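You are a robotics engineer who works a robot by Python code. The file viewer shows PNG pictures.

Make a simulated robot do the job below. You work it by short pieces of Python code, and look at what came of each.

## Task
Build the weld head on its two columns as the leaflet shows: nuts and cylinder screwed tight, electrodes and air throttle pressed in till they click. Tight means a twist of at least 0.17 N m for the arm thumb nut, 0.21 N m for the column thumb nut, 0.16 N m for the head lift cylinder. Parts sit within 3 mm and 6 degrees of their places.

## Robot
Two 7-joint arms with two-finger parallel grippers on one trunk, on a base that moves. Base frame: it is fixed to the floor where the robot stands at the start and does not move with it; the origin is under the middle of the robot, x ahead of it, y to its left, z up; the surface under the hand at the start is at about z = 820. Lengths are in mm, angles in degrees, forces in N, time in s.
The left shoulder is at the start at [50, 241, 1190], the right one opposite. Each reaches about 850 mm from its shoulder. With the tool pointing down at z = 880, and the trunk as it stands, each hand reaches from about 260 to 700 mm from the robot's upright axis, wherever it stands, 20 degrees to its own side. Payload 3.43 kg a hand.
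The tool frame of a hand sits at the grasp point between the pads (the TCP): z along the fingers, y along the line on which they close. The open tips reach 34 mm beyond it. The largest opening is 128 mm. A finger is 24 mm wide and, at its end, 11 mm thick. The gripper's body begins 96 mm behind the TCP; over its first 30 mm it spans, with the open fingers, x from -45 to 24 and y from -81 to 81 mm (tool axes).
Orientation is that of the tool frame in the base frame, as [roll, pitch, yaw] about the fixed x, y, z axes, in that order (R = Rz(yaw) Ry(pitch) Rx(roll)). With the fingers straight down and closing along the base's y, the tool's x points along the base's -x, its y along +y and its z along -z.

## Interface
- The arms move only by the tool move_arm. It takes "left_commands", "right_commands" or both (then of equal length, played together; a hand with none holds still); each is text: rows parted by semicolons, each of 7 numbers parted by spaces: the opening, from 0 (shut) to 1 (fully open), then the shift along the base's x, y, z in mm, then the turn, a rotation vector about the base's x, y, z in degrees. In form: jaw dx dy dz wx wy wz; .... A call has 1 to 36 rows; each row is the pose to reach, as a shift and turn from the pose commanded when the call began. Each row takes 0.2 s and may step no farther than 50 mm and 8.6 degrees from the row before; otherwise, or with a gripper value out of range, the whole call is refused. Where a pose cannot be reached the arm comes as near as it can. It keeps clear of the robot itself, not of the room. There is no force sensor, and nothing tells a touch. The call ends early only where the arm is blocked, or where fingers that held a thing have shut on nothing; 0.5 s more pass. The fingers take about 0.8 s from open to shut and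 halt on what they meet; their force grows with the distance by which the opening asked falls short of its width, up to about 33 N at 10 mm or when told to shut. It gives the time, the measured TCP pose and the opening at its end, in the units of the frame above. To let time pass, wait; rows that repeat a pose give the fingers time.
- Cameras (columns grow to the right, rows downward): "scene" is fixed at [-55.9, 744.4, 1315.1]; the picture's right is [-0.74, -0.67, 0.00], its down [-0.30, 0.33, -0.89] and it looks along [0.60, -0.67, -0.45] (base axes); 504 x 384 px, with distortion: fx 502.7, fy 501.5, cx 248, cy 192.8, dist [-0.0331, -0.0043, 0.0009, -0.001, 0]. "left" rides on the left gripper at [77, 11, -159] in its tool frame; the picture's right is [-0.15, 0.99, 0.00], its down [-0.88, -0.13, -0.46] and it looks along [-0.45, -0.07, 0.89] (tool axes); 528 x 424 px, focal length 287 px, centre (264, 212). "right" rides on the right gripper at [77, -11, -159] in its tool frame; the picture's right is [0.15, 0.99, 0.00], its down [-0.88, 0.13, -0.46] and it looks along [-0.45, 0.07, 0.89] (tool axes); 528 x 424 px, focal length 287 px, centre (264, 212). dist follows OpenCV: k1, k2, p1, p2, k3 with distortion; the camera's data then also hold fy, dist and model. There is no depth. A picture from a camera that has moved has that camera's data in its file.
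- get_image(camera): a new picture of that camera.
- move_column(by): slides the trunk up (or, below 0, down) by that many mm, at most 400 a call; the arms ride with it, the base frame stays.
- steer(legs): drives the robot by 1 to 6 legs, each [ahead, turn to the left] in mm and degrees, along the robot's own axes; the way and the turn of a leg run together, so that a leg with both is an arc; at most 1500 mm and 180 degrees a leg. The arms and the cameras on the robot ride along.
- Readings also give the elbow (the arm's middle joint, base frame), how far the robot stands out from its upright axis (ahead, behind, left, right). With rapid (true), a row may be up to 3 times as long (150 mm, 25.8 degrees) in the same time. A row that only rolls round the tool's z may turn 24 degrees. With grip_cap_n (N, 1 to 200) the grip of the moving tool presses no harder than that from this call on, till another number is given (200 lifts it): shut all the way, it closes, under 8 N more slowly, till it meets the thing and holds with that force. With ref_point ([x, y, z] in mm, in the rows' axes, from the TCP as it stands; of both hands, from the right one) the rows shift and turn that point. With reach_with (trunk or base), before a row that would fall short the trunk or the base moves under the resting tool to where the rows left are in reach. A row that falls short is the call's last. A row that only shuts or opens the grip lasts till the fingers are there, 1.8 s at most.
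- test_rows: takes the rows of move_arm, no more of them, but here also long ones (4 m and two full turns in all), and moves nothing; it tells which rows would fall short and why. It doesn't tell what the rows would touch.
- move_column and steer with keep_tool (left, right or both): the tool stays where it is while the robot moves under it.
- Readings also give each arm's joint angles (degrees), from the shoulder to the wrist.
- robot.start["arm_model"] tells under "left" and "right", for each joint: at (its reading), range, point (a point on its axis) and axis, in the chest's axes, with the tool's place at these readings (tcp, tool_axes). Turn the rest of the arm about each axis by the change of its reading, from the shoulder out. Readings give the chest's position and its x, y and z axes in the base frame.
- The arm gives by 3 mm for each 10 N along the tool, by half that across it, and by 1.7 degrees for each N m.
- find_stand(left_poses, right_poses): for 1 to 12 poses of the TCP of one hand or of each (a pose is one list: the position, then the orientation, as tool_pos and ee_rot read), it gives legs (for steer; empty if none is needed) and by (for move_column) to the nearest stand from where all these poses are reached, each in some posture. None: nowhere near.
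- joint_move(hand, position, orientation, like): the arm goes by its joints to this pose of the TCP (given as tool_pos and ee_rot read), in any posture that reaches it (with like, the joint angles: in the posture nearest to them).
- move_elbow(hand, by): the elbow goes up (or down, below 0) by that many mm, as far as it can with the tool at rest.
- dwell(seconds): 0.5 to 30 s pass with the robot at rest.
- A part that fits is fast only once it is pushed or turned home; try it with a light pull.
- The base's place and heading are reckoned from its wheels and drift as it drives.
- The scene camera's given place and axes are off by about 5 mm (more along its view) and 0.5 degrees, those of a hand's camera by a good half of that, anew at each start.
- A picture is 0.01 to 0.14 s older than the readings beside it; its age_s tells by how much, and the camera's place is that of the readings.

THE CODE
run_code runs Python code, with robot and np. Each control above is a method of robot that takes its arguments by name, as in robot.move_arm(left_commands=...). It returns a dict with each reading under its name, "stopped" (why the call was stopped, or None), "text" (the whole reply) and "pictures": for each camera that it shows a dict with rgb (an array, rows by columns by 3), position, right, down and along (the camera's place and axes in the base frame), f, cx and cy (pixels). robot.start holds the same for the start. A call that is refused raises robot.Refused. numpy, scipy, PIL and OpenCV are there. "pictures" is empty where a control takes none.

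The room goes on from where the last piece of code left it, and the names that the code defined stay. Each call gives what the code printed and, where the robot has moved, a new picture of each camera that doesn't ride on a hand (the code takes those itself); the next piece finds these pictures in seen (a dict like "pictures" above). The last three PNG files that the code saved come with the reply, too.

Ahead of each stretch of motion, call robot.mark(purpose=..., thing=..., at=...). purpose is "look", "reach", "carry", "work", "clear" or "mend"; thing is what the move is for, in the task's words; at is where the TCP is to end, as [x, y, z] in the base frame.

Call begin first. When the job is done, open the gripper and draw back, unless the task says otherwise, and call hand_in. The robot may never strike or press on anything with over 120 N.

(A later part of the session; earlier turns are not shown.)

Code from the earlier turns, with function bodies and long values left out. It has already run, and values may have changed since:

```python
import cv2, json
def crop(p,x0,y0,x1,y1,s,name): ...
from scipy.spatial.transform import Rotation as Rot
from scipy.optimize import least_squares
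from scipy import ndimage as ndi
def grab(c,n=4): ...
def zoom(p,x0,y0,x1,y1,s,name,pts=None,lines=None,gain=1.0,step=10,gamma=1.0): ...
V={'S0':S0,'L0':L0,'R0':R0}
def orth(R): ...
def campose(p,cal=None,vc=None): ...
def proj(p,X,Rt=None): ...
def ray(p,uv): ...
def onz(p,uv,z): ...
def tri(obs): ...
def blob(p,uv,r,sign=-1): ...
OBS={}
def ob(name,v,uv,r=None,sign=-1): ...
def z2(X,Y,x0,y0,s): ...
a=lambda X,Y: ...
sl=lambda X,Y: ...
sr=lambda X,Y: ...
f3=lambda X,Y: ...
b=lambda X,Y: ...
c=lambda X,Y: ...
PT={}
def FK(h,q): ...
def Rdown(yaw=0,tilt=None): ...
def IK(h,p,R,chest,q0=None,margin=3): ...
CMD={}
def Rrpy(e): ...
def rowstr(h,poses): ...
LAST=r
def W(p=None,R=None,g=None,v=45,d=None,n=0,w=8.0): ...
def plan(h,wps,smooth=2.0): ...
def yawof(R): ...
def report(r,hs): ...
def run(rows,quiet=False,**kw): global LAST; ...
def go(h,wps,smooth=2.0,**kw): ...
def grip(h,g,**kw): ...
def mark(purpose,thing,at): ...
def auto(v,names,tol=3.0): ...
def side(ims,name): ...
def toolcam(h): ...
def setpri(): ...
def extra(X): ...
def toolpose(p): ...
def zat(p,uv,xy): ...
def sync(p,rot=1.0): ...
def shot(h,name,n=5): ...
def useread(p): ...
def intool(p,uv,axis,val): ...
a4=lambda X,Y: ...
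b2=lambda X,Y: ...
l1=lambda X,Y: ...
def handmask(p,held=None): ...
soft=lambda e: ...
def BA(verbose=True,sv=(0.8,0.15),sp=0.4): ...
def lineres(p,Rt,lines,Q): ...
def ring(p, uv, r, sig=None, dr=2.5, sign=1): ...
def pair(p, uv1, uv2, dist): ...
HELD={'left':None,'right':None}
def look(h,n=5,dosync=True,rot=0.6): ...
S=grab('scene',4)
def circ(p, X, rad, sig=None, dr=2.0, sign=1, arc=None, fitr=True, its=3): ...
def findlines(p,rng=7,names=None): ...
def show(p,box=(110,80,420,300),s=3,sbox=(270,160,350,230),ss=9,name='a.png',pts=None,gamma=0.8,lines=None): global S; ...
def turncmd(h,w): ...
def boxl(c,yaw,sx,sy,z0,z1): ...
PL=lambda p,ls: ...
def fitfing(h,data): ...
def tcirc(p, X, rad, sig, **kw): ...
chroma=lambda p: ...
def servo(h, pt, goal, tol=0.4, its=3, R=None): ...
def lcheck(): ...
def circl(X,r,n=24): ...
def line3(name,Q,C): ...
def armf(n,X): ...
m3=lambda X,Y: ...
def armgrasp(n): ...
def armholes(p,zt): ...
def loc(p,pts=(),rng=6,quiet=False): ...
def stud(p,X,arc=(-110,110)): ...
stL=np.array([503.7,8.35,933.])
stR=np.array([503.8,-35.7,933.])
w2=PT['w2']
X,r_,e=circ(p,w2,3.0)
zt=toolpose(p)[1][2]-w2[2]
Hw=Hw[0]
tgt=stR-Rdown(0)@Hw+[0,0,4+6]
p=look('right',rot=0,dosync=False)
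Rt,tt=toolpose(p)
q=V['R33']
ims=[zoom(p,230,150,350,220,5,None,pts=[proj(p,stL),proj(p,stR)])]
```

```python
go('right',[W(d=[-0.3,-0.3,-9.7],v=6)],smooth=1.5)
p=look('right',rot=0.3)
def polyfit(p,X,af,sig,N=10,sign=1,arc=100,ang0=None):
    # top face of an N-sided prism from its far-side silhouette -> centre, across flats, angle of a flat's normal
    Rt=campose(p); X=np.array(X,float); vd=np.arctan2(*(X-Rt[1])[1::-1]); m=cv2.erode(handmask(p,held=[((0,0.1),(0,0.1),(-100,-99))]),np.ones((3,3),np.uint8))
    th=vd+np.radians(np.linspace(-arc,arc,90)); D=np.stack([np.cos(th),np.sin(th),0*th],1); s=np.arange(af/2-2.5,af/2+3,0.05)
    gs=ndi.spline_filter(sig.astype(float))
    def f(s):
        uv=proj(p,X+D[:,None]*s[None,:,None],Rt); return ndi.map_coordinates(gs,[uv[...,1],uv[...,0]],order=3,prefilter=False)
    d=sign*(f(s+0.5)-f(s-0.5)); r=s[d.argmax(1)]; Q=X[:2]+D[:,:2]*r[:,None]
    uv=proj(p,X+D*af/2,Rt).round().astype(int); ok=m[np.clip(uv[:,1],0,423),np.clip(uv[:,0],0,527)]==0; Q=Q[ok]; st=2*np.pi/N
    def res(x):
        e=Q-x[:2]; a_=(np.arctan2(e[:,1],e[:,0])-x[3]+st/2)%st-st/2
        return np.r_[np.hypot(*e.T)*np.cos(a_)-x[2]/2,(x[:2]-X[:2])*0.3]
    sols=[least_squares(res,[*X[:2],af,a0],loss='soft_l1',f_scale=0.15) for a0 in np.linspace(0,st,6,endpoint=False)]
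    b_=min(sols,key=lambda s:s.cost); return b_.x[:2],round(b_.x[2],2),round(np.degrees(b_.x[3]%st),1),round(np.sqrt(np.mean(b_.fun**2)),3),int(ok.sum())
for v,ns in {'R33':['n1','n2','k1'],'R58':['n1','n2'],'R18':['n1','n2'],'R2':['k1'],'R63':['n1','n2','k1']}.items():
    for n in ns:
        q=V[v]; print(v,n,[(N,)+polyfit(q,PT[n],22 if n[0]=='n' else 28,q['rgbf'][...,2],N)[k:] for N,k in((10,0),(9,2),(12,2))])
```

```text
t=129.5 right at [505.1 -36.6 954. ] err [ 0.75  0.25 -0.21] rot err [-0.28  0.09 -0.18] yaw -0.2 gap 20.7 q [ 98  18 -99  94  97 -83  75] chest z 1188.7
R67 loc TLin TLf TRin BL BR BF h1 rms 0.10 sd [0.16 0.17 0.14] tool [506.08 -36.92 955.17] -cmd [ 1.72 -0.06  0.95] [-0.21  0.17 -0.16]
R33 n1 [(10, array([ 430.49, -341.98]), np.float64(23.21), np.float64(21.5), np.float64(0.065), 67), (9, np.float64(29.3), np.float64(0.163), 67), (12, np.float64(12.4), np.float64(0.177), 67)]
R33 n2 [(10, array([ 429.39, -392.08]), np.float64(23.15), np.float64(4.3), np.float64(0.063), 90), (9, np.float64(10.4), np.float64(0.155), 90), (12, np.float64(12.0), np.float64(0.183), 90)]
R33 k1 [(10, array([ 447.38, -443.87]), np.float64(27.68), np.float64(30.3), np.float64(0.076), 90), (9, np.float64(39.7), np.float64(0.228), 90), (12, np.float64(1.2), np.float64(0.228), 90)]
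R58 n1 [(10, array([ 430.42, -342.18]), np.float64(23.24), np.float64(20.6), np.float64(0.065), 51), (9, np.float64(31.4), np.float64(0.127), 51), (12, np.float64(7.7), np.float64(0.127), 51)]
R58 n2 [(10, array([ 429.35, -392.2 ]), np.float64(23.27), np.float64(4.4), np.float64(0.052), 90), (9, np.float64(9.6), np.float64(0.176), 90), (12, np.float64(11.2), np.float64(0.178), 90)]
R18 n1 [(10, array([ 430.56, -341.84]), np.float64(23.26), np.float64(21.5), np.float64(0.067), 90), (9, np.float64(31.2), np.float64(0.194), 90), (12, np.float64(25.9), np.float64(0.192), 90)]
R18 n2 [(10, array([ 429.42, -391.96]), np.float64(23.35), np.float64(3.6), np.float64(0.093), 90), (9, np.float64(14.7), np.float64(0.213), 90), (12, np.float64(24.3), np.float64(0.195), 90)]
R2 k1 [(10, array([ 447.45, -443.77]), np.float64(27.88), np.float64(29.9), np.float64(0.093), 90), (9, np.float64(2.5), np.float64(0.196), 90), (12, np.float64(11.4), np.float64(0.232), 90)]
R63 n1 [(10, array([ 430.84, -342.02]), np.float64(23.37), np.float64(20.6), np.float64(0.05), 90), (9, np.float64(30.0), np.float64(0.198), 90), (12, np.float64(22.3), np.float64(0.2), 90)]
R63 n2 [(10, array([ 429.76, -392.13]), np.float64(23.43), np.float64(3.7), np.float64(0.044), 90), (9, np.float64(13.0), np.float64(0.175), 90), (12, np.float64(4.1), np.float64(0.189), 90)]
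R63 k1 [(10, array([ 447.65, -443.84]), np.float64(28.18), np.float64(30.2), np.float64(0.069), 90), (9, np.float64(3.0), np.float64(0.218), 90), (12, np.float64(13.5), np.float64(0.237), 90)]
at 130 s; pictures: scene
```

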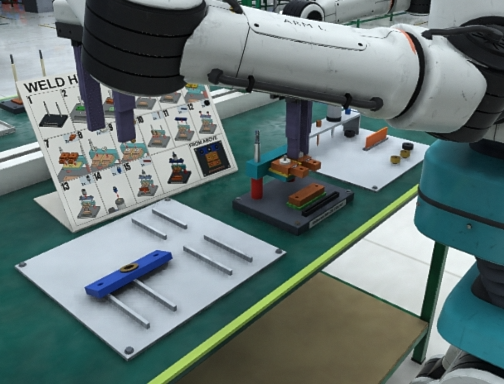

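```python
mark('clear','second washer',[504,-36,985])
grip('right',32,quiet=True); HELD['right']=None
n1=PT['n1']
mark('reach','arm thumb nut',[n1[0],n1[1],863])
go('right',[W(d=[-3,0,32],v=25),W([460,-170,975],45,g=38),W([n1[0],n1[1]+10,920],105),W([n1[0],n1[1],883],111.2,v=20)])
p=look('right',rot=0.3); print(polyfit(p,n1,23,p['rgbf'][...,2]),circ(p,n1,3.1,sig=p['rgbf'][...,0])); auto(p['name'],['n1','n2','k1'])
show(p,box=(130,20,400,260),s=3,sbox=(250,110,340,200),ss=7,pts=[stL,stR,n1,PT['n2'],PT['k1']]); V['S4']=S
```

```text
t=135.0 right at [ 428.3 -340.4  881.8] err [-2.33  1.48 -1.2 ] rot err [-0.09 -0.04 -0.1 ] yaw 111.1 gap 37.9 q [  91   75 -106  120   83  -77  -65] chest z 1190.5
R68 loc TRf rms 0.02 sd [0.31 0.8  0.75] tool [ 429.28 -341.2   881.74] -cmd [-1.35  0.68 -1.26] [-0.13  0.05 -0.02]
(array([ 430.85, -343.38]), np.float64(23.09), np.float64(21.0), np.float64(0.081), 90) (array([ 430.96, -343.37,  841.  ]), np.float64(3.053507669378521), np.float64(0.05746723249172488))
R68 {'n1': [0.7, -1.9], 'n2': [0.2, -2.3], 'k1': [-1.7, -0.4]}
at 135 s; pictures: scene, a.png
```

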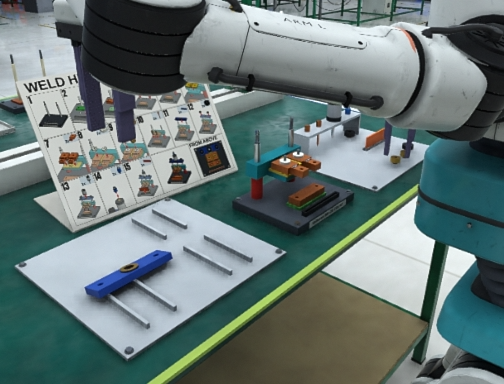

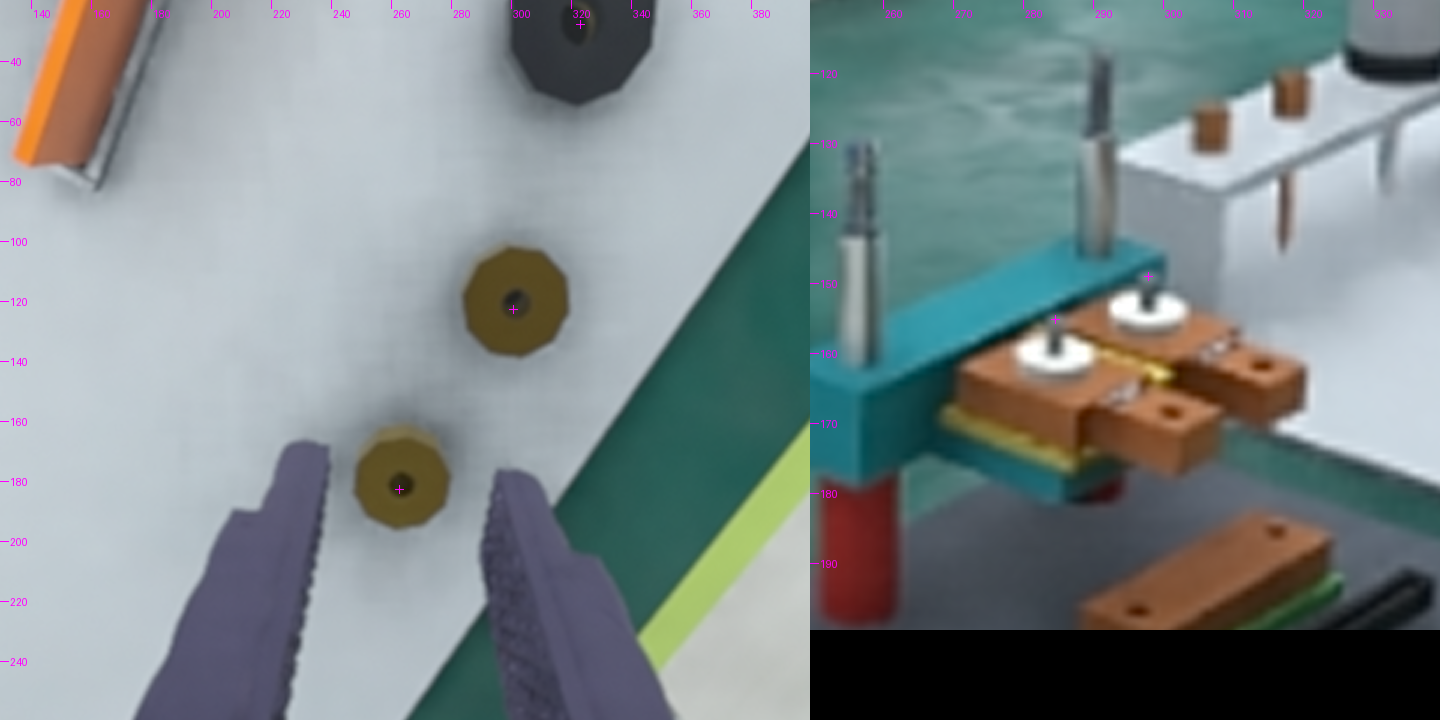

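```python
OBS['k1'].pop(p['name'])
g=np.array([430.9,-343.4,863.3])-Rdown(111.2)@np.array([0,0.5,0])
go('right',[W(g,111.2,g=34,v=10)],quiet=True)
grip('right',0,grip_cap_n=15)
assert 20<LAST['right_finger_gap']<26
p=look('right',rot=0.1); zt=toolpose(p)[1][2]-n1[2]
Hn=tcirc(p,[0,0.4,zt],3.05,p['rgbf'][...,0]); print(Hn,polyfit(p,toolpose(p)[1]-[0,0,zt],23,p['rgbf'][...,2],arc=60)); Hn=Hn[0]
HELD['right']=[((-13,13),(-12,12),(zt,zt+17))]
mark('carry','arm thumb nut',[504,8,971])
go('right',[W(d=[0,0,40],R=115,v=25),W([460,-170,990],175),W([500,0,1025],228),W([504,8,1015],235,v=20)])
p=look('right',rot=0.3); print(tcirc(p,Hn,3.05,p['rgbf'][...,0]))
zoom(p,0,0,528,300,3,'a.png',step=20,pts=[proj(p,X) for X in(stL,stR,PT['cL'],PT['cR'],PT['h1'],PT['h2'])])
```

```text
t=137.3 right at [ 430.  -343.9  864.3] err [-1.37 -0.68  1.  ] rot err [-0.09 -0.04  0.  ] yaw 111.2 gap 22.9 q [  89   74 -107  118   81  -75  -66] chest z 1190.5
R69 loc TRf rms 0.00 sd [0.33 0.8  0.74] tool [ 431.55 -343.21  865.46] -cmd [0.18 0.01 2.16] [ 0.05  0.02 -0.03]
(array([-0.14,  0.71, 24.46]), np.float64(3.0605316075923783), np.float64(0.049877591622270366)) (array([ 430.76, -343.41]), np.float64(23.48), np.float64(19.7), np.float64(0.06), 74)
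t=141.6 right at [ 505.2    8.2 1014.5] err [ 1.2  0.2 -0.5] rot err [ 0.05 -0.28 -0.  ] yaw -125.0 gap 22.9 q [ 100   11  -91   88   99  -91 -158] chest z 1190.0
R70 loc TLin TLf TRin BL BR BF BB h2 rms 0.12 sd [0.26 0.22 0.16] tool [ 503.91    8.8  1014.51] -cmd [-0.09  0.8  -0.49] [ 0.05 -0.17  0.1 ]
(array([-0.04,  0.78, 24.46]), np.float64(3.295349317442423), np.float64(0.07018197918419455))
at 142 s; pictures: scene, a.png
```

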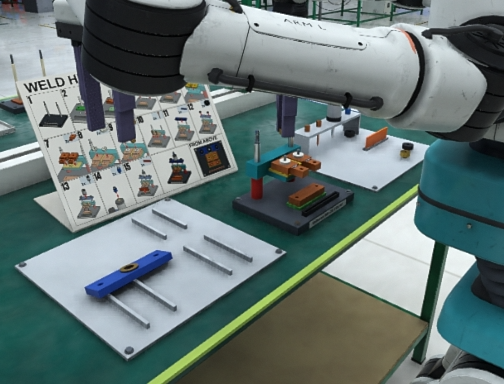

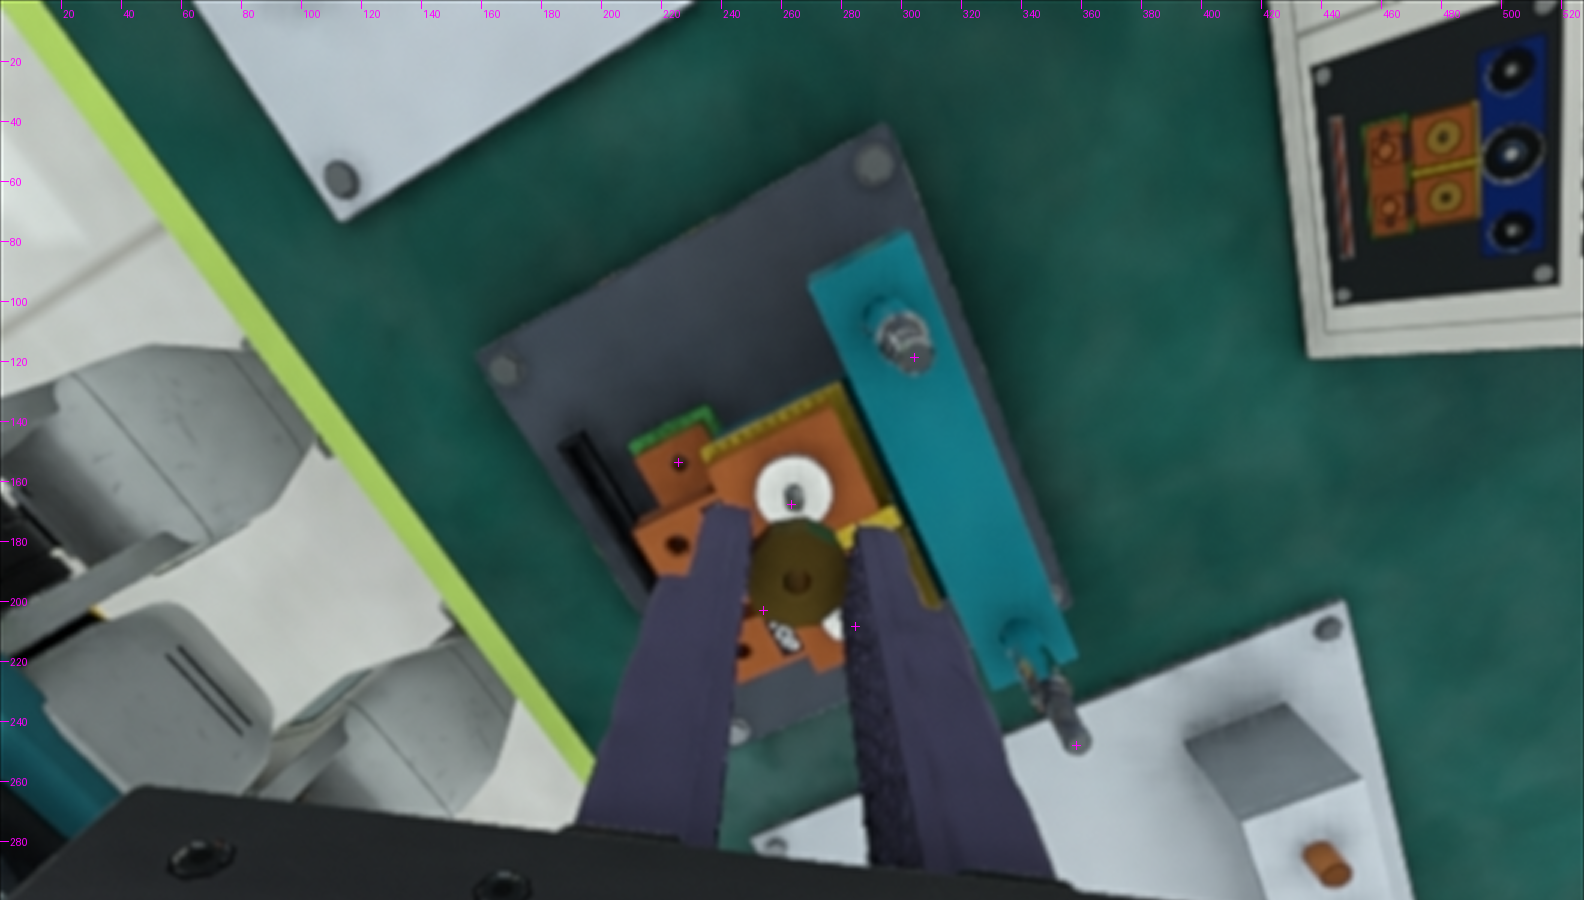

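```python
R70=p
def tip(p,X,rad,sig,sign=1,half=100):
    t=campose(p)[1]; vd=np.degrees(np.arctan2(X[1]-t[1],X[0]-t[0])); Y,r_,e=circ(p,X,rad,sig=sig,arc=(vd-half,vd+half),fitr=False,sign=sign); return Y,e
o={}; ow={}
for v in('R65','R66','R67','R70'):
    q=V[v]; Y,e=tip(q,stL+[0.5,-0.5,-1],2.7,q['rgbf'].mean(2)); Wc=circ(q,[504.6,7.8,922.5],11.1,sig=q['rgbf'][...,2],sign=-1,dr=3); print(v,Y,e,Wc)
    if v in('R67','R70'): o[v]=proj(q,Y); ow[v]=proj(q,Wc[0])
print(tri(o),tri(ow))
zs=tri(o)[2]; stL=onz(p,o['R70'],zs); stR=stL-[0,44,0]
Nb=Hn+[0,0,16.3]
tgt=stL-Rdown(235)@Nb+[0,0,3.5]
go('right',[W(tgt+[0,0,10],235,v=20),W(tgt,v=8)],quiet=True)
p=look('right',rot=0); Rt,tt=toolpose(p); print('nut bottom',Rt@Nb+tt,'stud',stL)
print(robot.test_rows(right_commands='0 0 0 -1 0 0 -100; 0 0 0 -2 0 0 -200; 0 0 0 -3 0 0 -324')['text'])
```

```text
R65 [504.28   7.91 932.  ] 0.07238053650821255 (array([504.23,   8.19, 922.5 ]), np.float64(11.443497021440654), np.float64(0.05537355926481919))
R66 [504.39   8.09 932.  ] 0.0641613502946525 (array([504.25,   8.22, 922.5 ]), np.float64(11.438729310188323), np.float64(0.0514576194643468))
R67 [504.42   7.99 932.  ] 0.10679789222450223 (array([504.3 ,   8.16, 922.5 ]), np.float64(11.454229476364164), np.float64(0.06930224596319039))
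R70 [504.51   8.31 932.  ] 0.09094075020474184 (array([504.22,   8.16, 922.5 ]), np.float64(11.416677145902291), np.float64(0.28820500286923595))
[504.51   8.15 931.64] [504.25   8.16 922.57]
R71 loc TLin TLf TRin BL BR BF BB h2 rms 0.13 sd [0.21 0.17 0.13] tool [503.09   8.47 977.15] -cmd [-0.87 -0.25  1.24] [ 0.03 -0.1  -0.  ]
nut bottom [503.66   7.98 936.38] stud [504.46   8.2  931.64]
every row is in reach
at 143 s; pictures: scene
```

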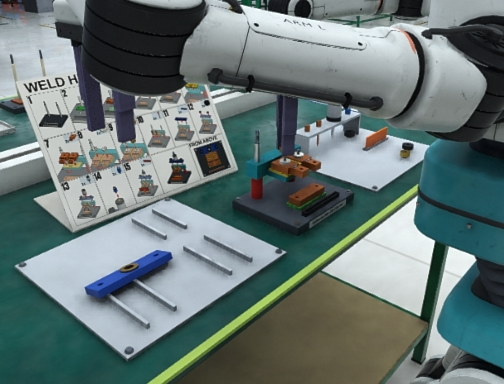

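```python
go('right',[W(d=[0.7,0.2,-3],n=1),W(d=[0,0,-4.6],v=3)],smooth=1.5)
def nutstate(p,H,hgt,rad=3.1,sig=None):
    Rt,tt=toolpose(p); print('  nut bottom',Rt@(H+[0,0,hgt])+tt,'hole in tool',*[np.round(x,2) for x in tcirc(p,H,rad,p['rgbf'][...,0] if sig is None else sig)])
p=look('right',rot=0,dosync=False); nutstate(p,Hn,16.3)
show(p,box=(215,140,315,230),s=5,sbox=(265,130,315,180),ss=9,gamma=0.6)
```

```text
t=144.2 right at [503.9   6.  967.5] err [ 0.11 -2.67 -2.05] rot err [ 0.02 -0.14 -0.2 ] yaw -125.2 gap 22.9 q [  96   11  -94   89   96  -87 -158] chest z 1190.5
R72 loc TLin TLf TRin BL BR BF BB h2 rms 0.12 sd [0.2  0.17 0.13] tool [503.87   7.56 969.12] -cmd [ 0.09 -1.12 -0.42] [ 0.01 -0.09 -0.05]
  nut bottom [504.44   7.04 928.36] hole in tool [-0.17  0.76 24.46] 2.84 0.11
at 144 s; pictures: scene, a.png
```

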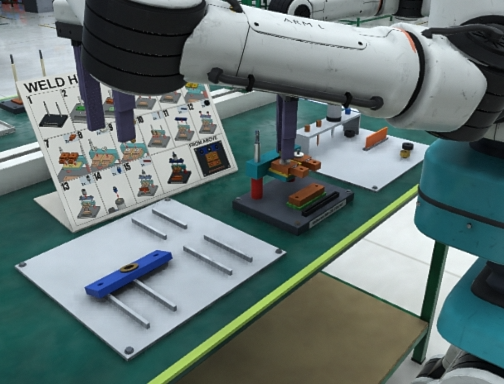

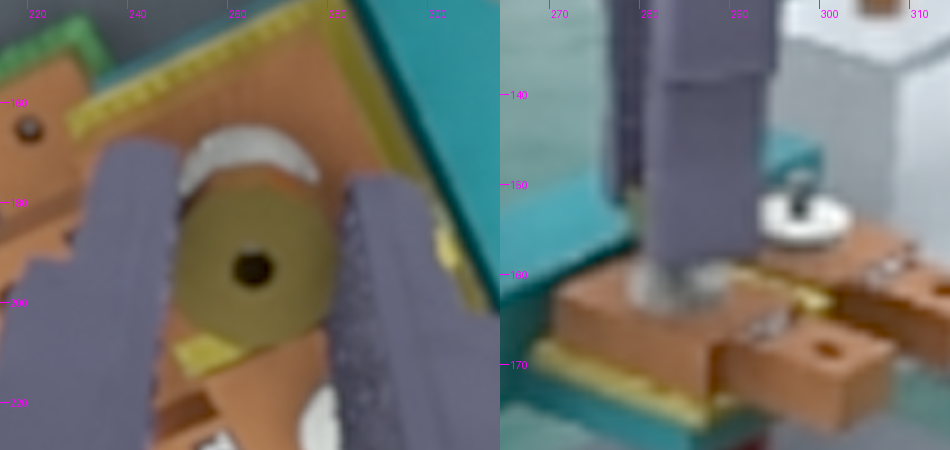

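```python
go('right',[W(d=[0,0.7,-2.2],n=1)],smooth=1)
p=look('right',rot=0,dosync=False); nutstate(p,Hn,16.3)
print(circ(p,[504.3,8,922.6],11.4,sig=p['rgbf'][...,2],sign=-1,arc=(0,110),fitr=False))
```

```text
t=145.2 right at [504.5   8.  966.6] err [ 0.71 -1.37 -0.75] rot err [-0.03 -0.22 -0.2 ] yaw -125.2 gap 22.9 q [  96   11  -95   88   95  -87 -158] chest z 1190.4
R73 loc TLin TLf TRin BL BR BF BB h2 rms 0.12 sd [0.19 0.16 0.13] tool [503.67   8.74 966.4 ] -cmd [-0.12 -0.64 -0.95] [-0.2  -0.16 -0.05]
  nut bottom [504.28   8.07 925.64] hole in tool [-0.54  0.68 24.46] 2.87 0.06
(array([504.71,   9.41, 922.6 ]), np.float64(11.399978908768391), np.float64(0.08677888695895039))
at 145 s; pictures: scene
```

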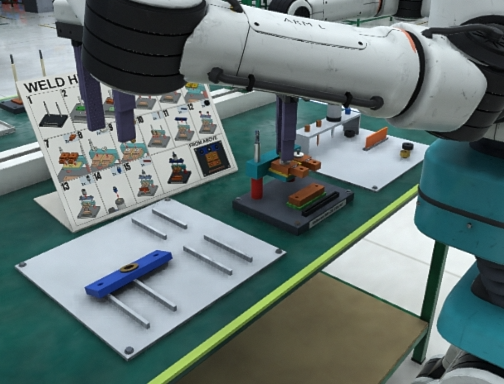

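```python
def spin(h,ang,dz=0,g=None,step=22,dxy=(0,0),H=None,rapid=False,tail=0,**kw):
    # roll about the vertical through the tool-frame point H; ang>0 is anticlockwise seen from above
    global LAST
    c=CMD[h]; g=c['g'] if g is None else g
    n=int(np.ceil(abs(ang)/step)); w=np.ones(n+1); w[0]=w[-1]=0.5; fr=np.cumsum(w)/w.sum()
    off=c['R']@np.array([H[0],H[1],0]) if H is not None else np.zeros(3); rows=[]
    for f in list(fr)+[1]*tail:
        Rz=Rot.from_euler('z',ang*f,degrees=True).as_matrix(); d=off-Rz@off+np.array([*dxy,dz])*f
        rows.append(f"{g/128:.4f} {d[0]:.3f} {d[1]:.3f} {d[2]:.3f} 0 0 {ang*f:.3f}")
    if rapid: kw['rapid']=True
    r=robot.move_arm(**{h+'_commands':'; '.join(rows)},**kw); LAST=r
    CMD[h]=dict(p=c['p']+d,R=Rz@c['R'],g=g)
    report(r,[h])
    if r['stopped']: print('STOPPED',r['stopped'],r['text'][:300]); raise RuntimeError('stopped')
    return r
mark('work','arm thumb nut',[504,8.5,963])
try: spin('right',-108,dz=-1.2,step=18)
except robot.Refused as e: print('refused',e)
else:
    p=look('right',rot=0,dosync=False); nutstate(p,Hn,16.3)
    show(p,box=(215,140,315,230),s=5,sbox=(265,130,315,180),ss=9,gamma=0.6)
```

```text
t=147.0 right at [505.4   6.8 967.2] err [ 1.61 -2.57  1.05] rot err [ 0.08 -0.44 -0.4 ] yaw 126.6 gap 22.9 q [ 98  11 -98  89  98 -84 -50] chest z 1190.2
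R74 loc TLin TLb TRf BL BR BF BB rms 0.14 sd [0.21 0.22 0.14] tool [504.91   8.37 965.86] -cmd [ 1.12 -1.   -0.28] [ 0.1  -0.24 -0.11]
  nut bottom [504.43   8.12 925.1 ] hole in tool [-0.57  0.85 24.46] 2.88 0.05
at 147 s; pictures: scene, a.png
```

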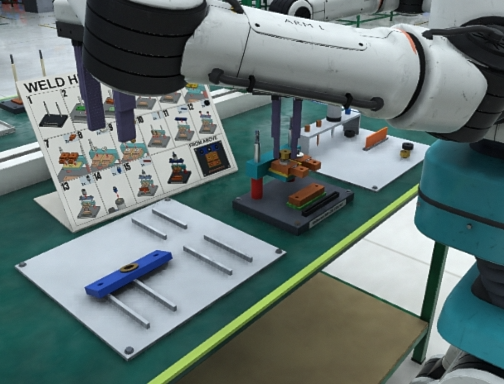

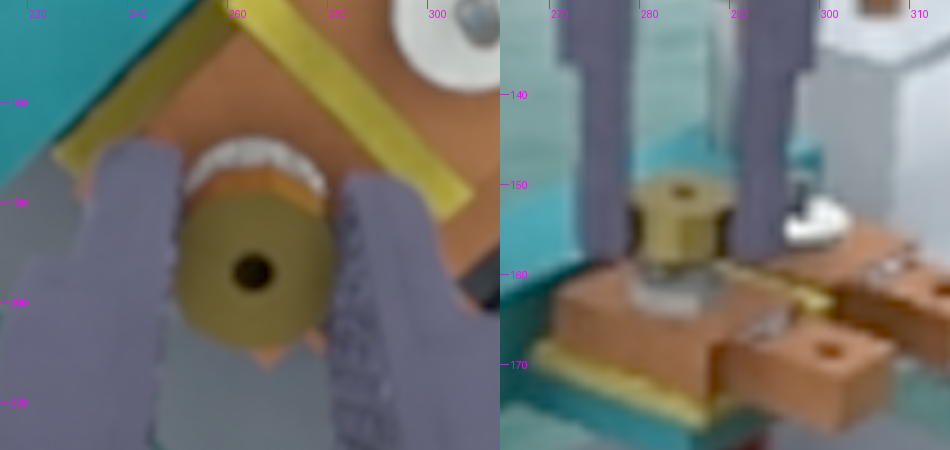

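```python
print('nut top',zat(S,blob(S,(284.8,150.8),2.5),[504.4,8.1]))
spin('right',-216,dz=-1.6)
p=look('right',rot=0,dosync=False); nutstate(p,Hn,16.3)
show(p,box=(215,140,315,230),s=5,sbox=(265,130,315,180),ss=9,gamma=0.6)
```

```text
nut top [503.88   7.71 942.17]
t=149.5 right at [504.4   9.2 966. ] err [ 0.61 -0.17  1.45] rot err [ 0.1  0.1 -0.1] yaw -89.1 gap 22.9 q [ 108    8 -110   88  109  -73  163] chest z 1190.4
R75 loc TLin BL BR BF BB h2 rms 0.11 sd [0.21 0.19 0.22] tool [503.48   8.06 965.05] -cmd [-0.31 -1.32  0.5 ] [0.08 0.05 0.09]
  nut bottom [504.16   7.99 924.28] hole in tool [-0.54  0.73 24.46] 2.89 0.09
at 149 s; pictures: scene, a.png
```

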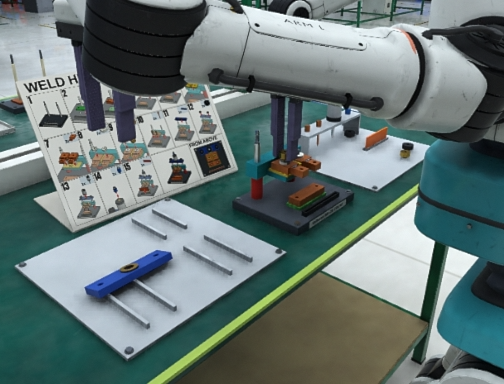

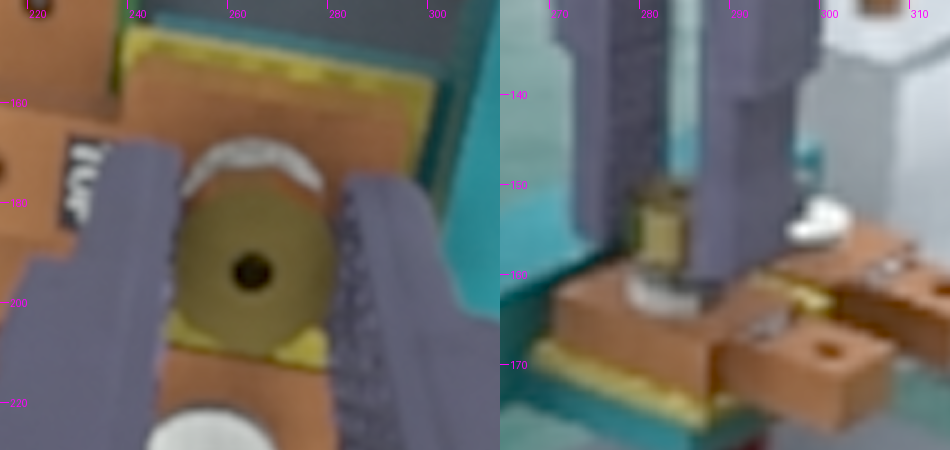

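```python
def restroke(h,back,gopen,dz=0,dxy=(0,0),cap=None):
    grip(h,gopen,quiet=True); spin(h,back,dz=dz,dxy=dxy,step=23.5)
    grip(h,0,quiet=True,**({} if cap is None else dict(grip_cap_n=cap)))
restroke('right',324,31,dxy=(0,-0.6),dz=-0.5)
p=look('right',rot=0,dosync=False); nutstate(p,Hn,16.3); print(LAST['right_finger_gap'])
assert 22<LAST['right_finger_gap']<24.3
spin('right',-324,dz=-1.35)
p=look('right',rot=0,dosync=False); nutstate(p,Hn,16.3)
show(p,box=(215,140,315,230),s=5,sbox=(265,130,315,180),ss=9,gamma=0.6)
```

```text
t=153.6 right at [505.9   9.  961.9] err [ 2.11  0.23 -2.15] rot err [-0.25  0.17  0.2 ] yaw -124.8 gap 30.5 q [  94   10  -94   88   95  -87 -158] chest z 1191.3
R76 loc TLin TLf TRin BL BR BF BB h2 rms 0.11 sd [0.19 0.16 0.13] tool [504.59   9.24 962.44] -cmd [ 0.8   0.47 -1.6 ] [ 0.14  0.14 -0.12]
  nut bottom [504.99   8.82 921.68] hole in tool [-2.9   0.87 24.46] 2.89 0.06
23.5
t=158.4 right at [503.4   9.  961.1] err [-0.39  0.23 -1.6 ] rot err [ 0.1  0.1 -0.1] yaw -89.1 gap 22.6 q [ 108    8 -111   88  109  -73  164] chest z 1189.0
R77 loc TLin BL BR BF BB h2 rms 0.13 sd [0.2  0.19 0.22] tool [503.52   8.96 961.55] -cmd [-0.27  0.19 -1.15] [ 0.1   0.01 -0.2 ]
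  nut bottom [504.22   8.91 920.78] hole in tool [-2.81  0.87 24.46] 2.92 0.04
at 158 s; pictures: scene, a.png
```

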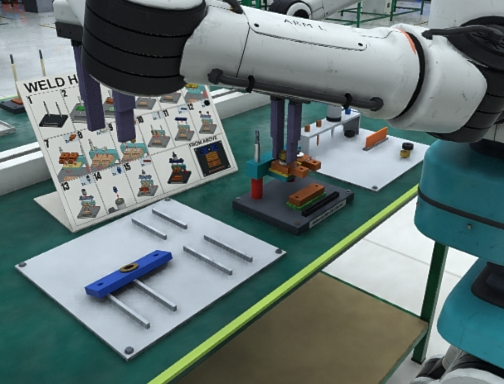

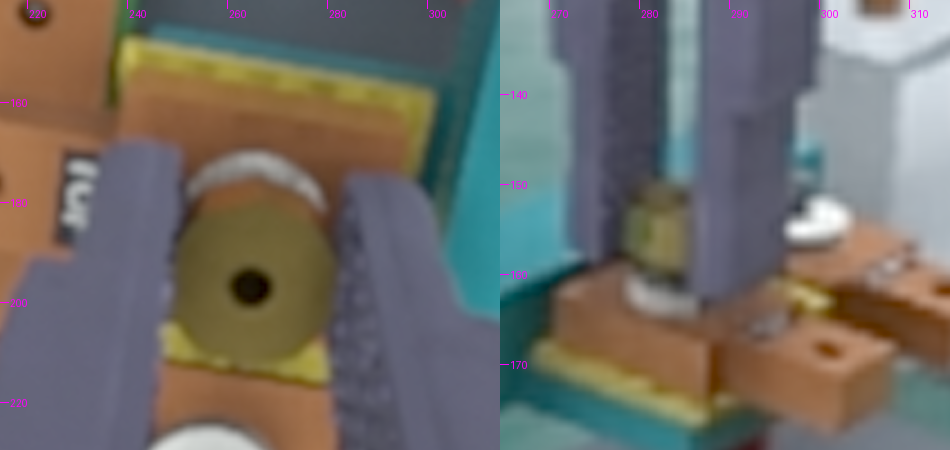

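```python
restroke('right',324,31,dxy=(-0.2,-0.5),dz=0.5,cap=10)
p=look('right',rot=0,dosync=False); nutstate(p,np.array([-2,0.8,24.46]),16.3); print(LAST['right_finger_gap'])
assert 22<LAST['right_finger_gap']<24.5
spin('right',-324,dz=-1.3)
p=look('right',rot=0,dosync=False); nutstate(p,np.array([-2,0.8,24.46]),16.3)
show(p,box=(215,140,315,230),s=5,sbox=(265,130,315,180),ss=9,gamma=0.6)
```

```text
t=162.7 right at [504.6   8.2 960. ] err [ 1.01 -0.07 -3.2 ] rot err [0.  0.  0.2] yaw -124.8 gap 30.6 q [  94   11  -94   88   94  -87 -158] chest z 1189.3
R78 loc TLin TLf TRin BL BR BF BB h2 rms 0.13 sd [0.19 0.16 0.13] tool [503.67   8.07 961.3 ] -cmd [ 0.08 -0.2  -1.9 ] [ 0.01  0.29 -0.07]
  nut bottom [502.97   5.98 920.54] hole in tool [-1.42  0.91 24.46] 2.91 0.06
23.4
t=167.3 right at [504.5   6.9 959.9] err [ 0.91 -1.37 -2.  ] rot err [ 0.2  0.1 -0.2] yaw -89.2 gap 23.2 q [ 107    8 -110   88  108  -73  164] chest z 1189.1
R79 loc TLin BL BR BF BB h2 rms 0.10 sd [0.2  0.18 0.22] tool [503.58   7.63 960.29] -cmd [-0.01 -0.64 -1.61] [0.17 0.11 0.13]
  nut bottom [504.33   5.77 919.52] hole in tool [-1.79  0.97 24.46] 2.97 0.06
at 167 s; pictures: scene, a.png
```

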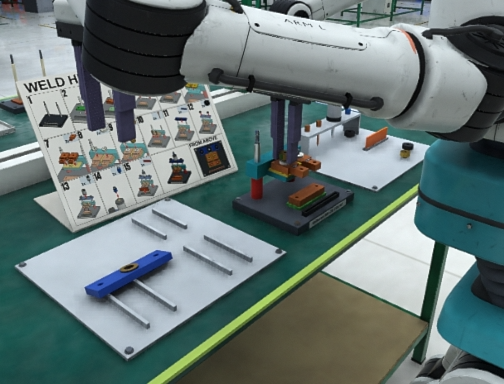

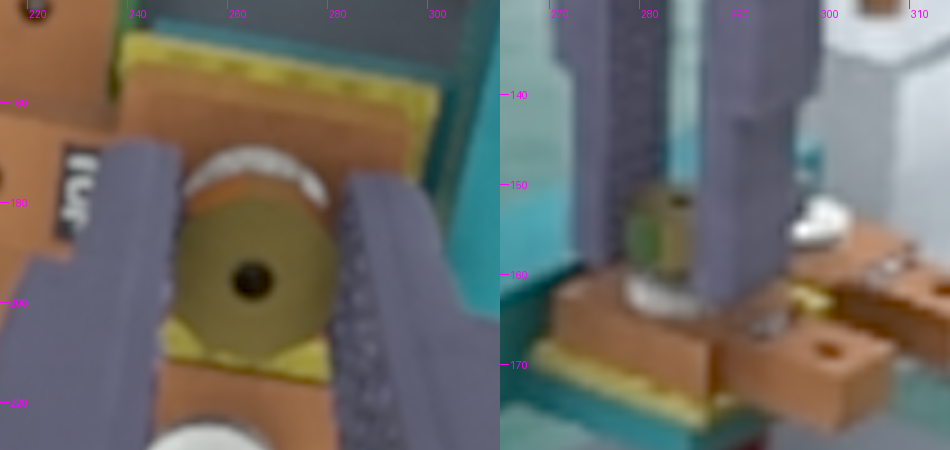

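```python
def nutang(p,H,af,sig,sign=1):
    Rt,tt=toolpose(p); X=Rt@H+tt; r=polyfit(p,X,af,sig,sign=sign,arc=180)
    return round((r[2]-(yawof(Rt)+90)+18)%36-18,1),r[1],r[3]
def brass(p): return p['rgbf'][...,1]/(p['rgbf'][...,0]+p['rgbf'][...,2]+10)*-100
restroke('right',324,31,dxy=(0.2,0),dz=1.0)
p=look('right',rot=0,dosync=False); H_=tcirc(p,[-1,0.8,22.],3,p['rgbf'][...,0])[0]; print(H_,LAST['right_finger_gap'],nutang(p,H_,23.2,brass(p)))
assert 22<LAST['right_finger_gap']<24.5
p0=p
spin('right',-175,dz=-0.6)
p=look('right',rot=0,dosync=False); H_=tcirc(p,H_,3,p['rgbf'][...,0])[0]; print(H_,nutang(p,H_,23.2,brass(p)))
S=grab('scene',4)
side([zoom(q,235,160,295,220,7,None,gamma=0.6) for q in(p0,p)]+[zoom(S,265,135,315,175,10,None,gamma=0.6)],'a.png')
```

```text
t=171.4 right at [504.2   8.5 960.4] err [ 0.41  0.23 -2.5 ] rot err [-0.02  0.14 -0.2 ] yaw -125.2 gap 30.9 q [  94   11  -94   88   95  -87 -158] chest z 1189.6
R80 loc TLin TLf TRin BL BR BF BB h2 rms 0.13 sd [0.19 0.16 0.13] tool [503.31   7.64 961.24] -cmd [-0.48 -0.64 -1.65] [0.   0.23 0.03]
[ 0.53  0.71 22.  ] 23.7 (np.float64(-16.0), np.float64(25.16), np.float64(1.207))
t=174.9 right at [504.6   7.5 959.7] err [ 0.81 -0.77 -2.6 ] rot err [-0.1  -0.17 -0.2 ] yaw 59.8 gap 23.0 q [ 100   10 -101   89  100  -81   17] chest z 1189.8
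R81 loc TLin TLf BL BR BF BB h1 rms 0.08 sd [0.18 0.16 0.16] tool [504.45   7.66 960.66] -cmd [ 0.66 -0.61 -1.63] [-0.18 -0.23 -0.15]
[-0.83  0.93 22.  ] (np.float64(-14.4), np.float64(22.67), np.float64(0.505))
at 175 s; pictures: scene, a.png
```

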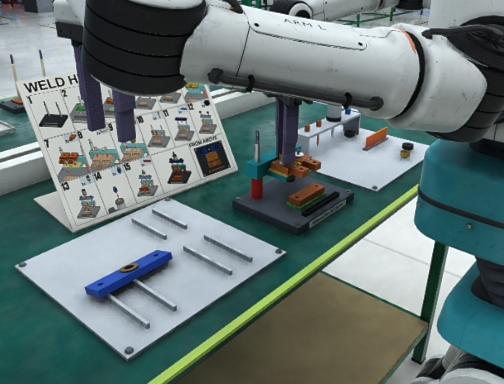

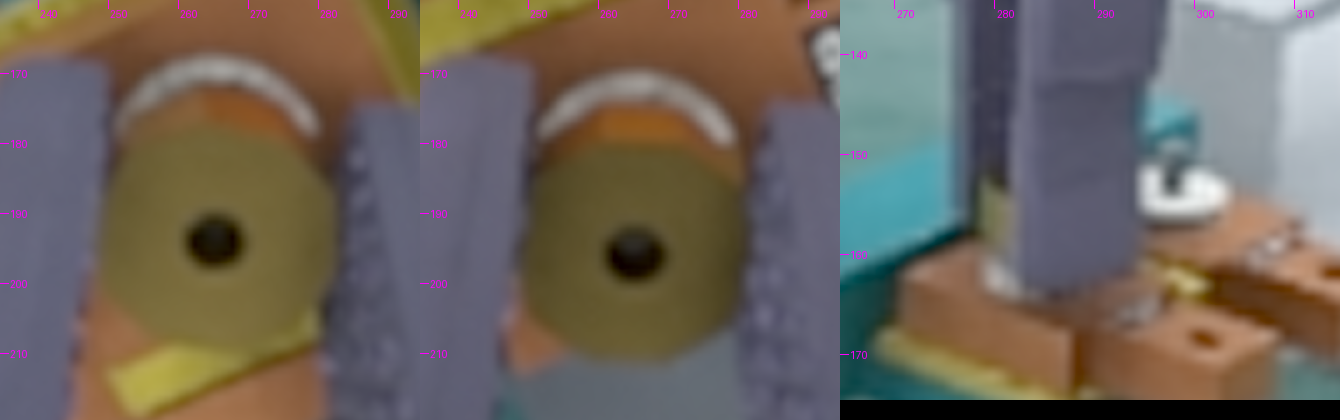

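```python
def nutang(p,H,af):
    Rt,tt=toolpose(p); X=Rt@H+tt; im=p['rgbf']
    uv=proj(p,circl(X,af*0.32)).round().astype(int); c0=np.median(im[uv[:,1],uv[:,0]],0)
    sig=np.tanh(np.linalg.norm(im-c0,axis=2)/25)
    r=polyfit(p,X,af,sig,arc=180)
    return 'world %.1f in hand %.1f af %.1f rms %.2f'%(r[2],(r[2]-(yawof(Rt)+90)+18)%36-18,r[1],r[3])
for v in ['R72','R73','R74','R75','R76','R77','R78','R79','R80','R81']:
    q=V[v]; print(v,nutang(q,tcirc(q,[-1,0.8,22.5],3,q['rgbf'][...,0],dr=3)[0],23.2))
grip('right',0,grip_cap_n=25)
p=look('right',rot=0,dosync=False); H_=tcirc(p,H_,3,p['rgbf'][...,0])[0]; print(H_,nutang(p,H_,23.2))
spin('right',-27,step=9)
p=look('right',rot=0,dosync=False); H_=tcirc(p,H_,3,p['rgbf'][...,0])[0]; print(H_,nutang(p,H_,23.2))
```

```text
R72 world 16.7 in hand 15.7 af 23.9 rms 0.99
R73 world 2.2 in hand 1.3 af 23.1 rms 0.87
R74 world 34.6 in hand -2.3 af 22.6 rms 0.68
R75 world 9.4 in hand 8.3 af 25.7 rms 1.23
R76 world 35.4 in hand -1.5 af 23.6 rms 0.41
R77 world 9.3 in hand 8.5 af 23.7 rms 1.02
R78 world 9.7 in hand 8.8 af 23.6 rms 0.63
R79 world 14.0 in hand 12.9 af 23.5 rms 0.83
R80 world 14.1 in hand 13.1 af 23.3 rms 1.07
R81 world 28.0 in hand -13.8 af 23.0 rms 0.80
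t=175.4 right at [504.6   7.5 959.7] err [ 0.81 -0.77 -2.6 ] rot err [-0.19 -0.12 -0.3 ] yaw 59.7 gap 22.3 q [ 100   10 -101   89  100  -81   17] chest z 1189.8
R82 loc TLin TLf BL BR BF BB h1 rms 0.12 sd [0.18 0.16 0.16] tool [504.68   7.6  960.36] -cmd [ 0.89 -0.67 -1.94] [-0.18 -0.09 -0.3 ]
[-0.8   0.93 22.  ] world 31.4 in hand -10.3 af 22.8 rms 0.44
t=176.6 right at [504.4   7.7 959.6] err [ 0.61 -0.57 -2.7 ] rot err [ 0.14 -0.03 -0.3 ] yaw 32.7 gap 22.4 q [ 100   10 -101   89  100  -81   44] chest z 1189.9
R83 loc TLin TLf BL BR BF rms 0.11 sd [0.23 0.25 0.18] tool [504.25   7.02 960.04] -cmd [ 0.46 -1.25 -2.26] [ 0.11  0.03 -0.17]
[-0.8   0.89 22.  ] world 1.8 in hand -13.0 af 23.2 rms 0.57
at 177 s; pictures: scene
```

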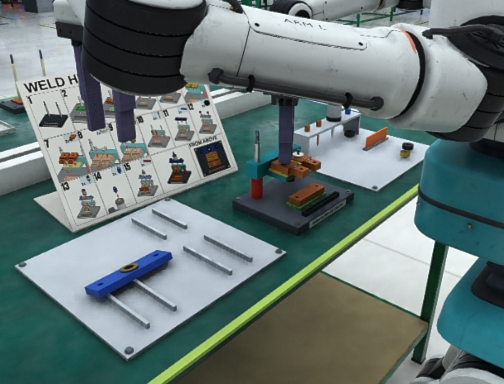

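```python
def strip(vs,name='a.png',box=(243,165,287,217),s=5,gamma=0.6): side([zoom(V[v],*box,s,None,gamma=gamma,step=100) for v in vs],name)
strip(['R76','R77','R78','R79','R80','R81','R82','R83'])
for v in ['R73','R74','R75','R76','R77','R78','R79','R80','R81','R83']:
    q=V[v]; t=campose(q)[1]; vd=np.degrees(np.arctan2(t[1]-8,t[0]-504.4))
    Wc=circ(q,[504.4,8,918.6],11.4,sig=q['rgbf'][...,2],sign=-1,arc=(vd-50,vd+50),fitr=False)[0]
    Rt,tt=toolpose(q); Hh=tcirc(q,[-1,0.8,22.5],3,q['rgbf'][...,0],dr=3)[0]
    print(v,Wc,zat(q,proj(q,Rt@Hh+tt),Wc))
```

```text
R73 [504.2   8.2 918.6] [504.17   8.21 942.95]
R74 [504.28   8.03 918.6 ] [504.3    8.06 942.39]
R75 [504.2    8.19 918.6 ] [504.1    8.17 942.01]
R76 [504.38   7.99 918.6 ] [504.35   8.01 941.95]
R77 [504.25   8.06 918.6 ] [504.09   8.03 941.23]
R78 [504.23   8.05 918.6 ] [504.28   8.02 940.94]
R79 [504.22   7.96 918.6 ] [504.16   7.95 940.5 ]
R80 [504.27   8.04 918.6 ] [504.28   8.03 940.18]
R81 [504.02   8.4  918.6 ] [504.01   8.41 939.56]
R83 [503.97   7.93 918.6 ] [504.02   7.87 939.31]
at 177 s; pictures: a.png
```

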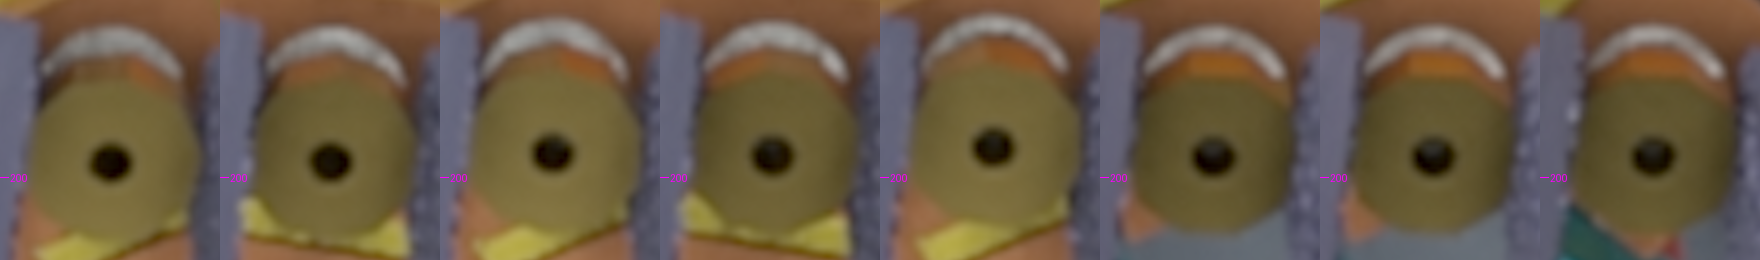

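```python
def nuttop(q,c,zw=918.6):
    t=campose(q)[1]; vd=np.degrees(np.arctan2(t[1]-c[1],t[0]-c[0]))
    Wc=circ(q,[c[0],c[1],zw],11.4,sig=q['rgbf'][...,2],sign=-1,arc=(vd-50,vd+50),fitr=False)[0]
    Rt,tt=toolpose(q); uv=blob(q,proj(q,[Wc[0],Wc[1],940.5]),8); uv=proj(q,circ(q,onz(q,uv,940),3,sig=q['rgbf'][...,0])[0])
    X=zat(q,uv,Wc); print('  nut top',X,'in tool',Rt.T@(X-tt)); return X
p0=p
spin('right',-122,dz=-0.3,step=16)
p=look('right',rot=0,dosync=False); nuttop(p,stL)
strip([p0['name'],p['name']],s=8)
```

```text
t=178.7 right at [503.7   8.  960.1] err [-0.09 -0.27 -1.9 ] rot err [ 0.  -0.2 -0.1] yaw -89.1 gap 22.6 q [ 106    8 -109   89  107  -74  164] chest z 1189.4
R84 loc TLin BL BR BF BB h2 rms 0.09 sd [0.2  0.18 0.22] tool [503.44   8.22 960.19] -cmd [-0.35 -0.06 -1.81] [-0.03 -0.17 -0.06]
  nut top [504.14   7.78 939.03] in tool [-0.44  0.63 21.16]
at 179 s; pictures: scene, a.png
```

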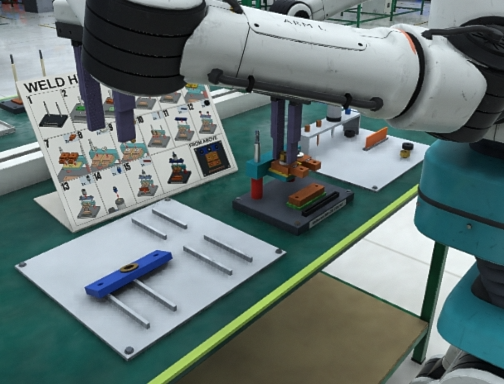

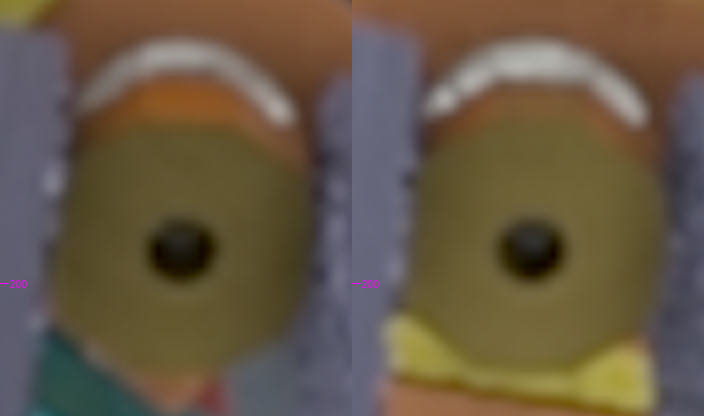

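```python
restroke('right',311,31,dz=0.3)
p=look('right',rot=0,dosync=False); nuttop(p,stL); p0=p
spin('right',-162,dz=-0.4,step=16)
p=look('right',rot=0,dosync=False); nuttop(p,stL)
strip([p0['name'],p['name']],s=8)
```

```text
t=182.8 right at [503.9   8.2 960.9] err [ 0.11 -0.07 -1.4 ] rot err [-0.28  0.01  0.4 ] yaw -137.6 gap 31.3 q [  95   11  -95   88   95  -86 -145] chest z 1189.4
R85 loc TLin TLf TRin BL BR BF BB h2 rms 0.16 sd [0.2  0.16 0.14] tool [503.67   8.29 960.87] -cmd [-0.11  0.02 -1.43] [-0.29  0.18 -0.06]
  nut top [504.35   7.91 939.05] in tool [ 0.37  0.7  21.82]
t=186.8 right at [504.2   7.3 960.4] err [ 0.41 -0.97 -1.5 ] rot err [-0.05 -0.09 -0.3 ] yaw 59.7 gap 22.3 q [  99   10 -100   88  100  -82   17] chest z 1189.4
R86 loc TLin TLf BL BR BF BB h1 rms 0.11 sd [0.18 0.16 0.16] tool [504.93   8.29 960.39] -cmd [ 1.14  0.01 -1.5 ] [ 0.06 -0.15 -0.09]
  nut top [504.03   8.32 938.42] in tool [ 0.47  0.84 21.97]
at 187 s; pictures: scene, a.png
```

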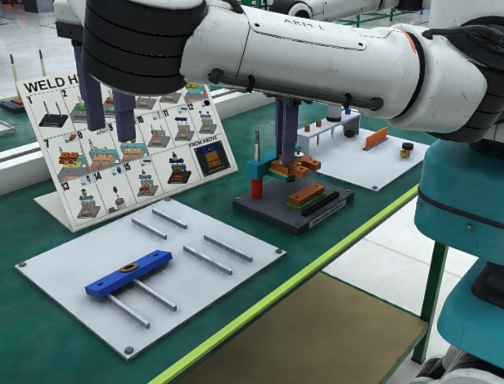

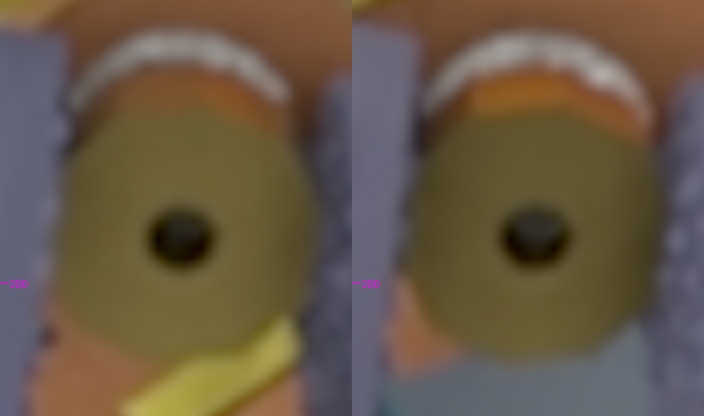

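```python
p0=p
spin('right',-153,dz=-0.3,step=16)
p=look('right',rot=0,dosync=False); nuttop(p,stL)
S=grab('scene',4)
side([zoom(q,243,165,287,217,8,None,gamma=0.6,step=100) for q in(p0,p)]+[zoom(S,265,135,315,175,10,None,gamma=0.6)],'a.png')
```

```text
t=189.3 right at [504.1   8.  959.6] err [ 0.31 -0.27 -2.  ] rot err [ 0.09 -0.1   0.3 ] yaw -92.7 gap 23.8 q [ 106    8 -109   88  107  -74  168] chest z 1189.5
R87 loc TLin BL BR BF BB h2 rms 0.07 sd [0.2  0.19 0.23] tool [503.43   8.79 959.99] -cmd [-0.35  0.51 -1.6 ] [-0.06 -0.12  0.33]
  nut top [504.07   8.26 939.05] in tool [-0.48  0.62 20.94]
at 189 s; pictures: scene, a.png
```

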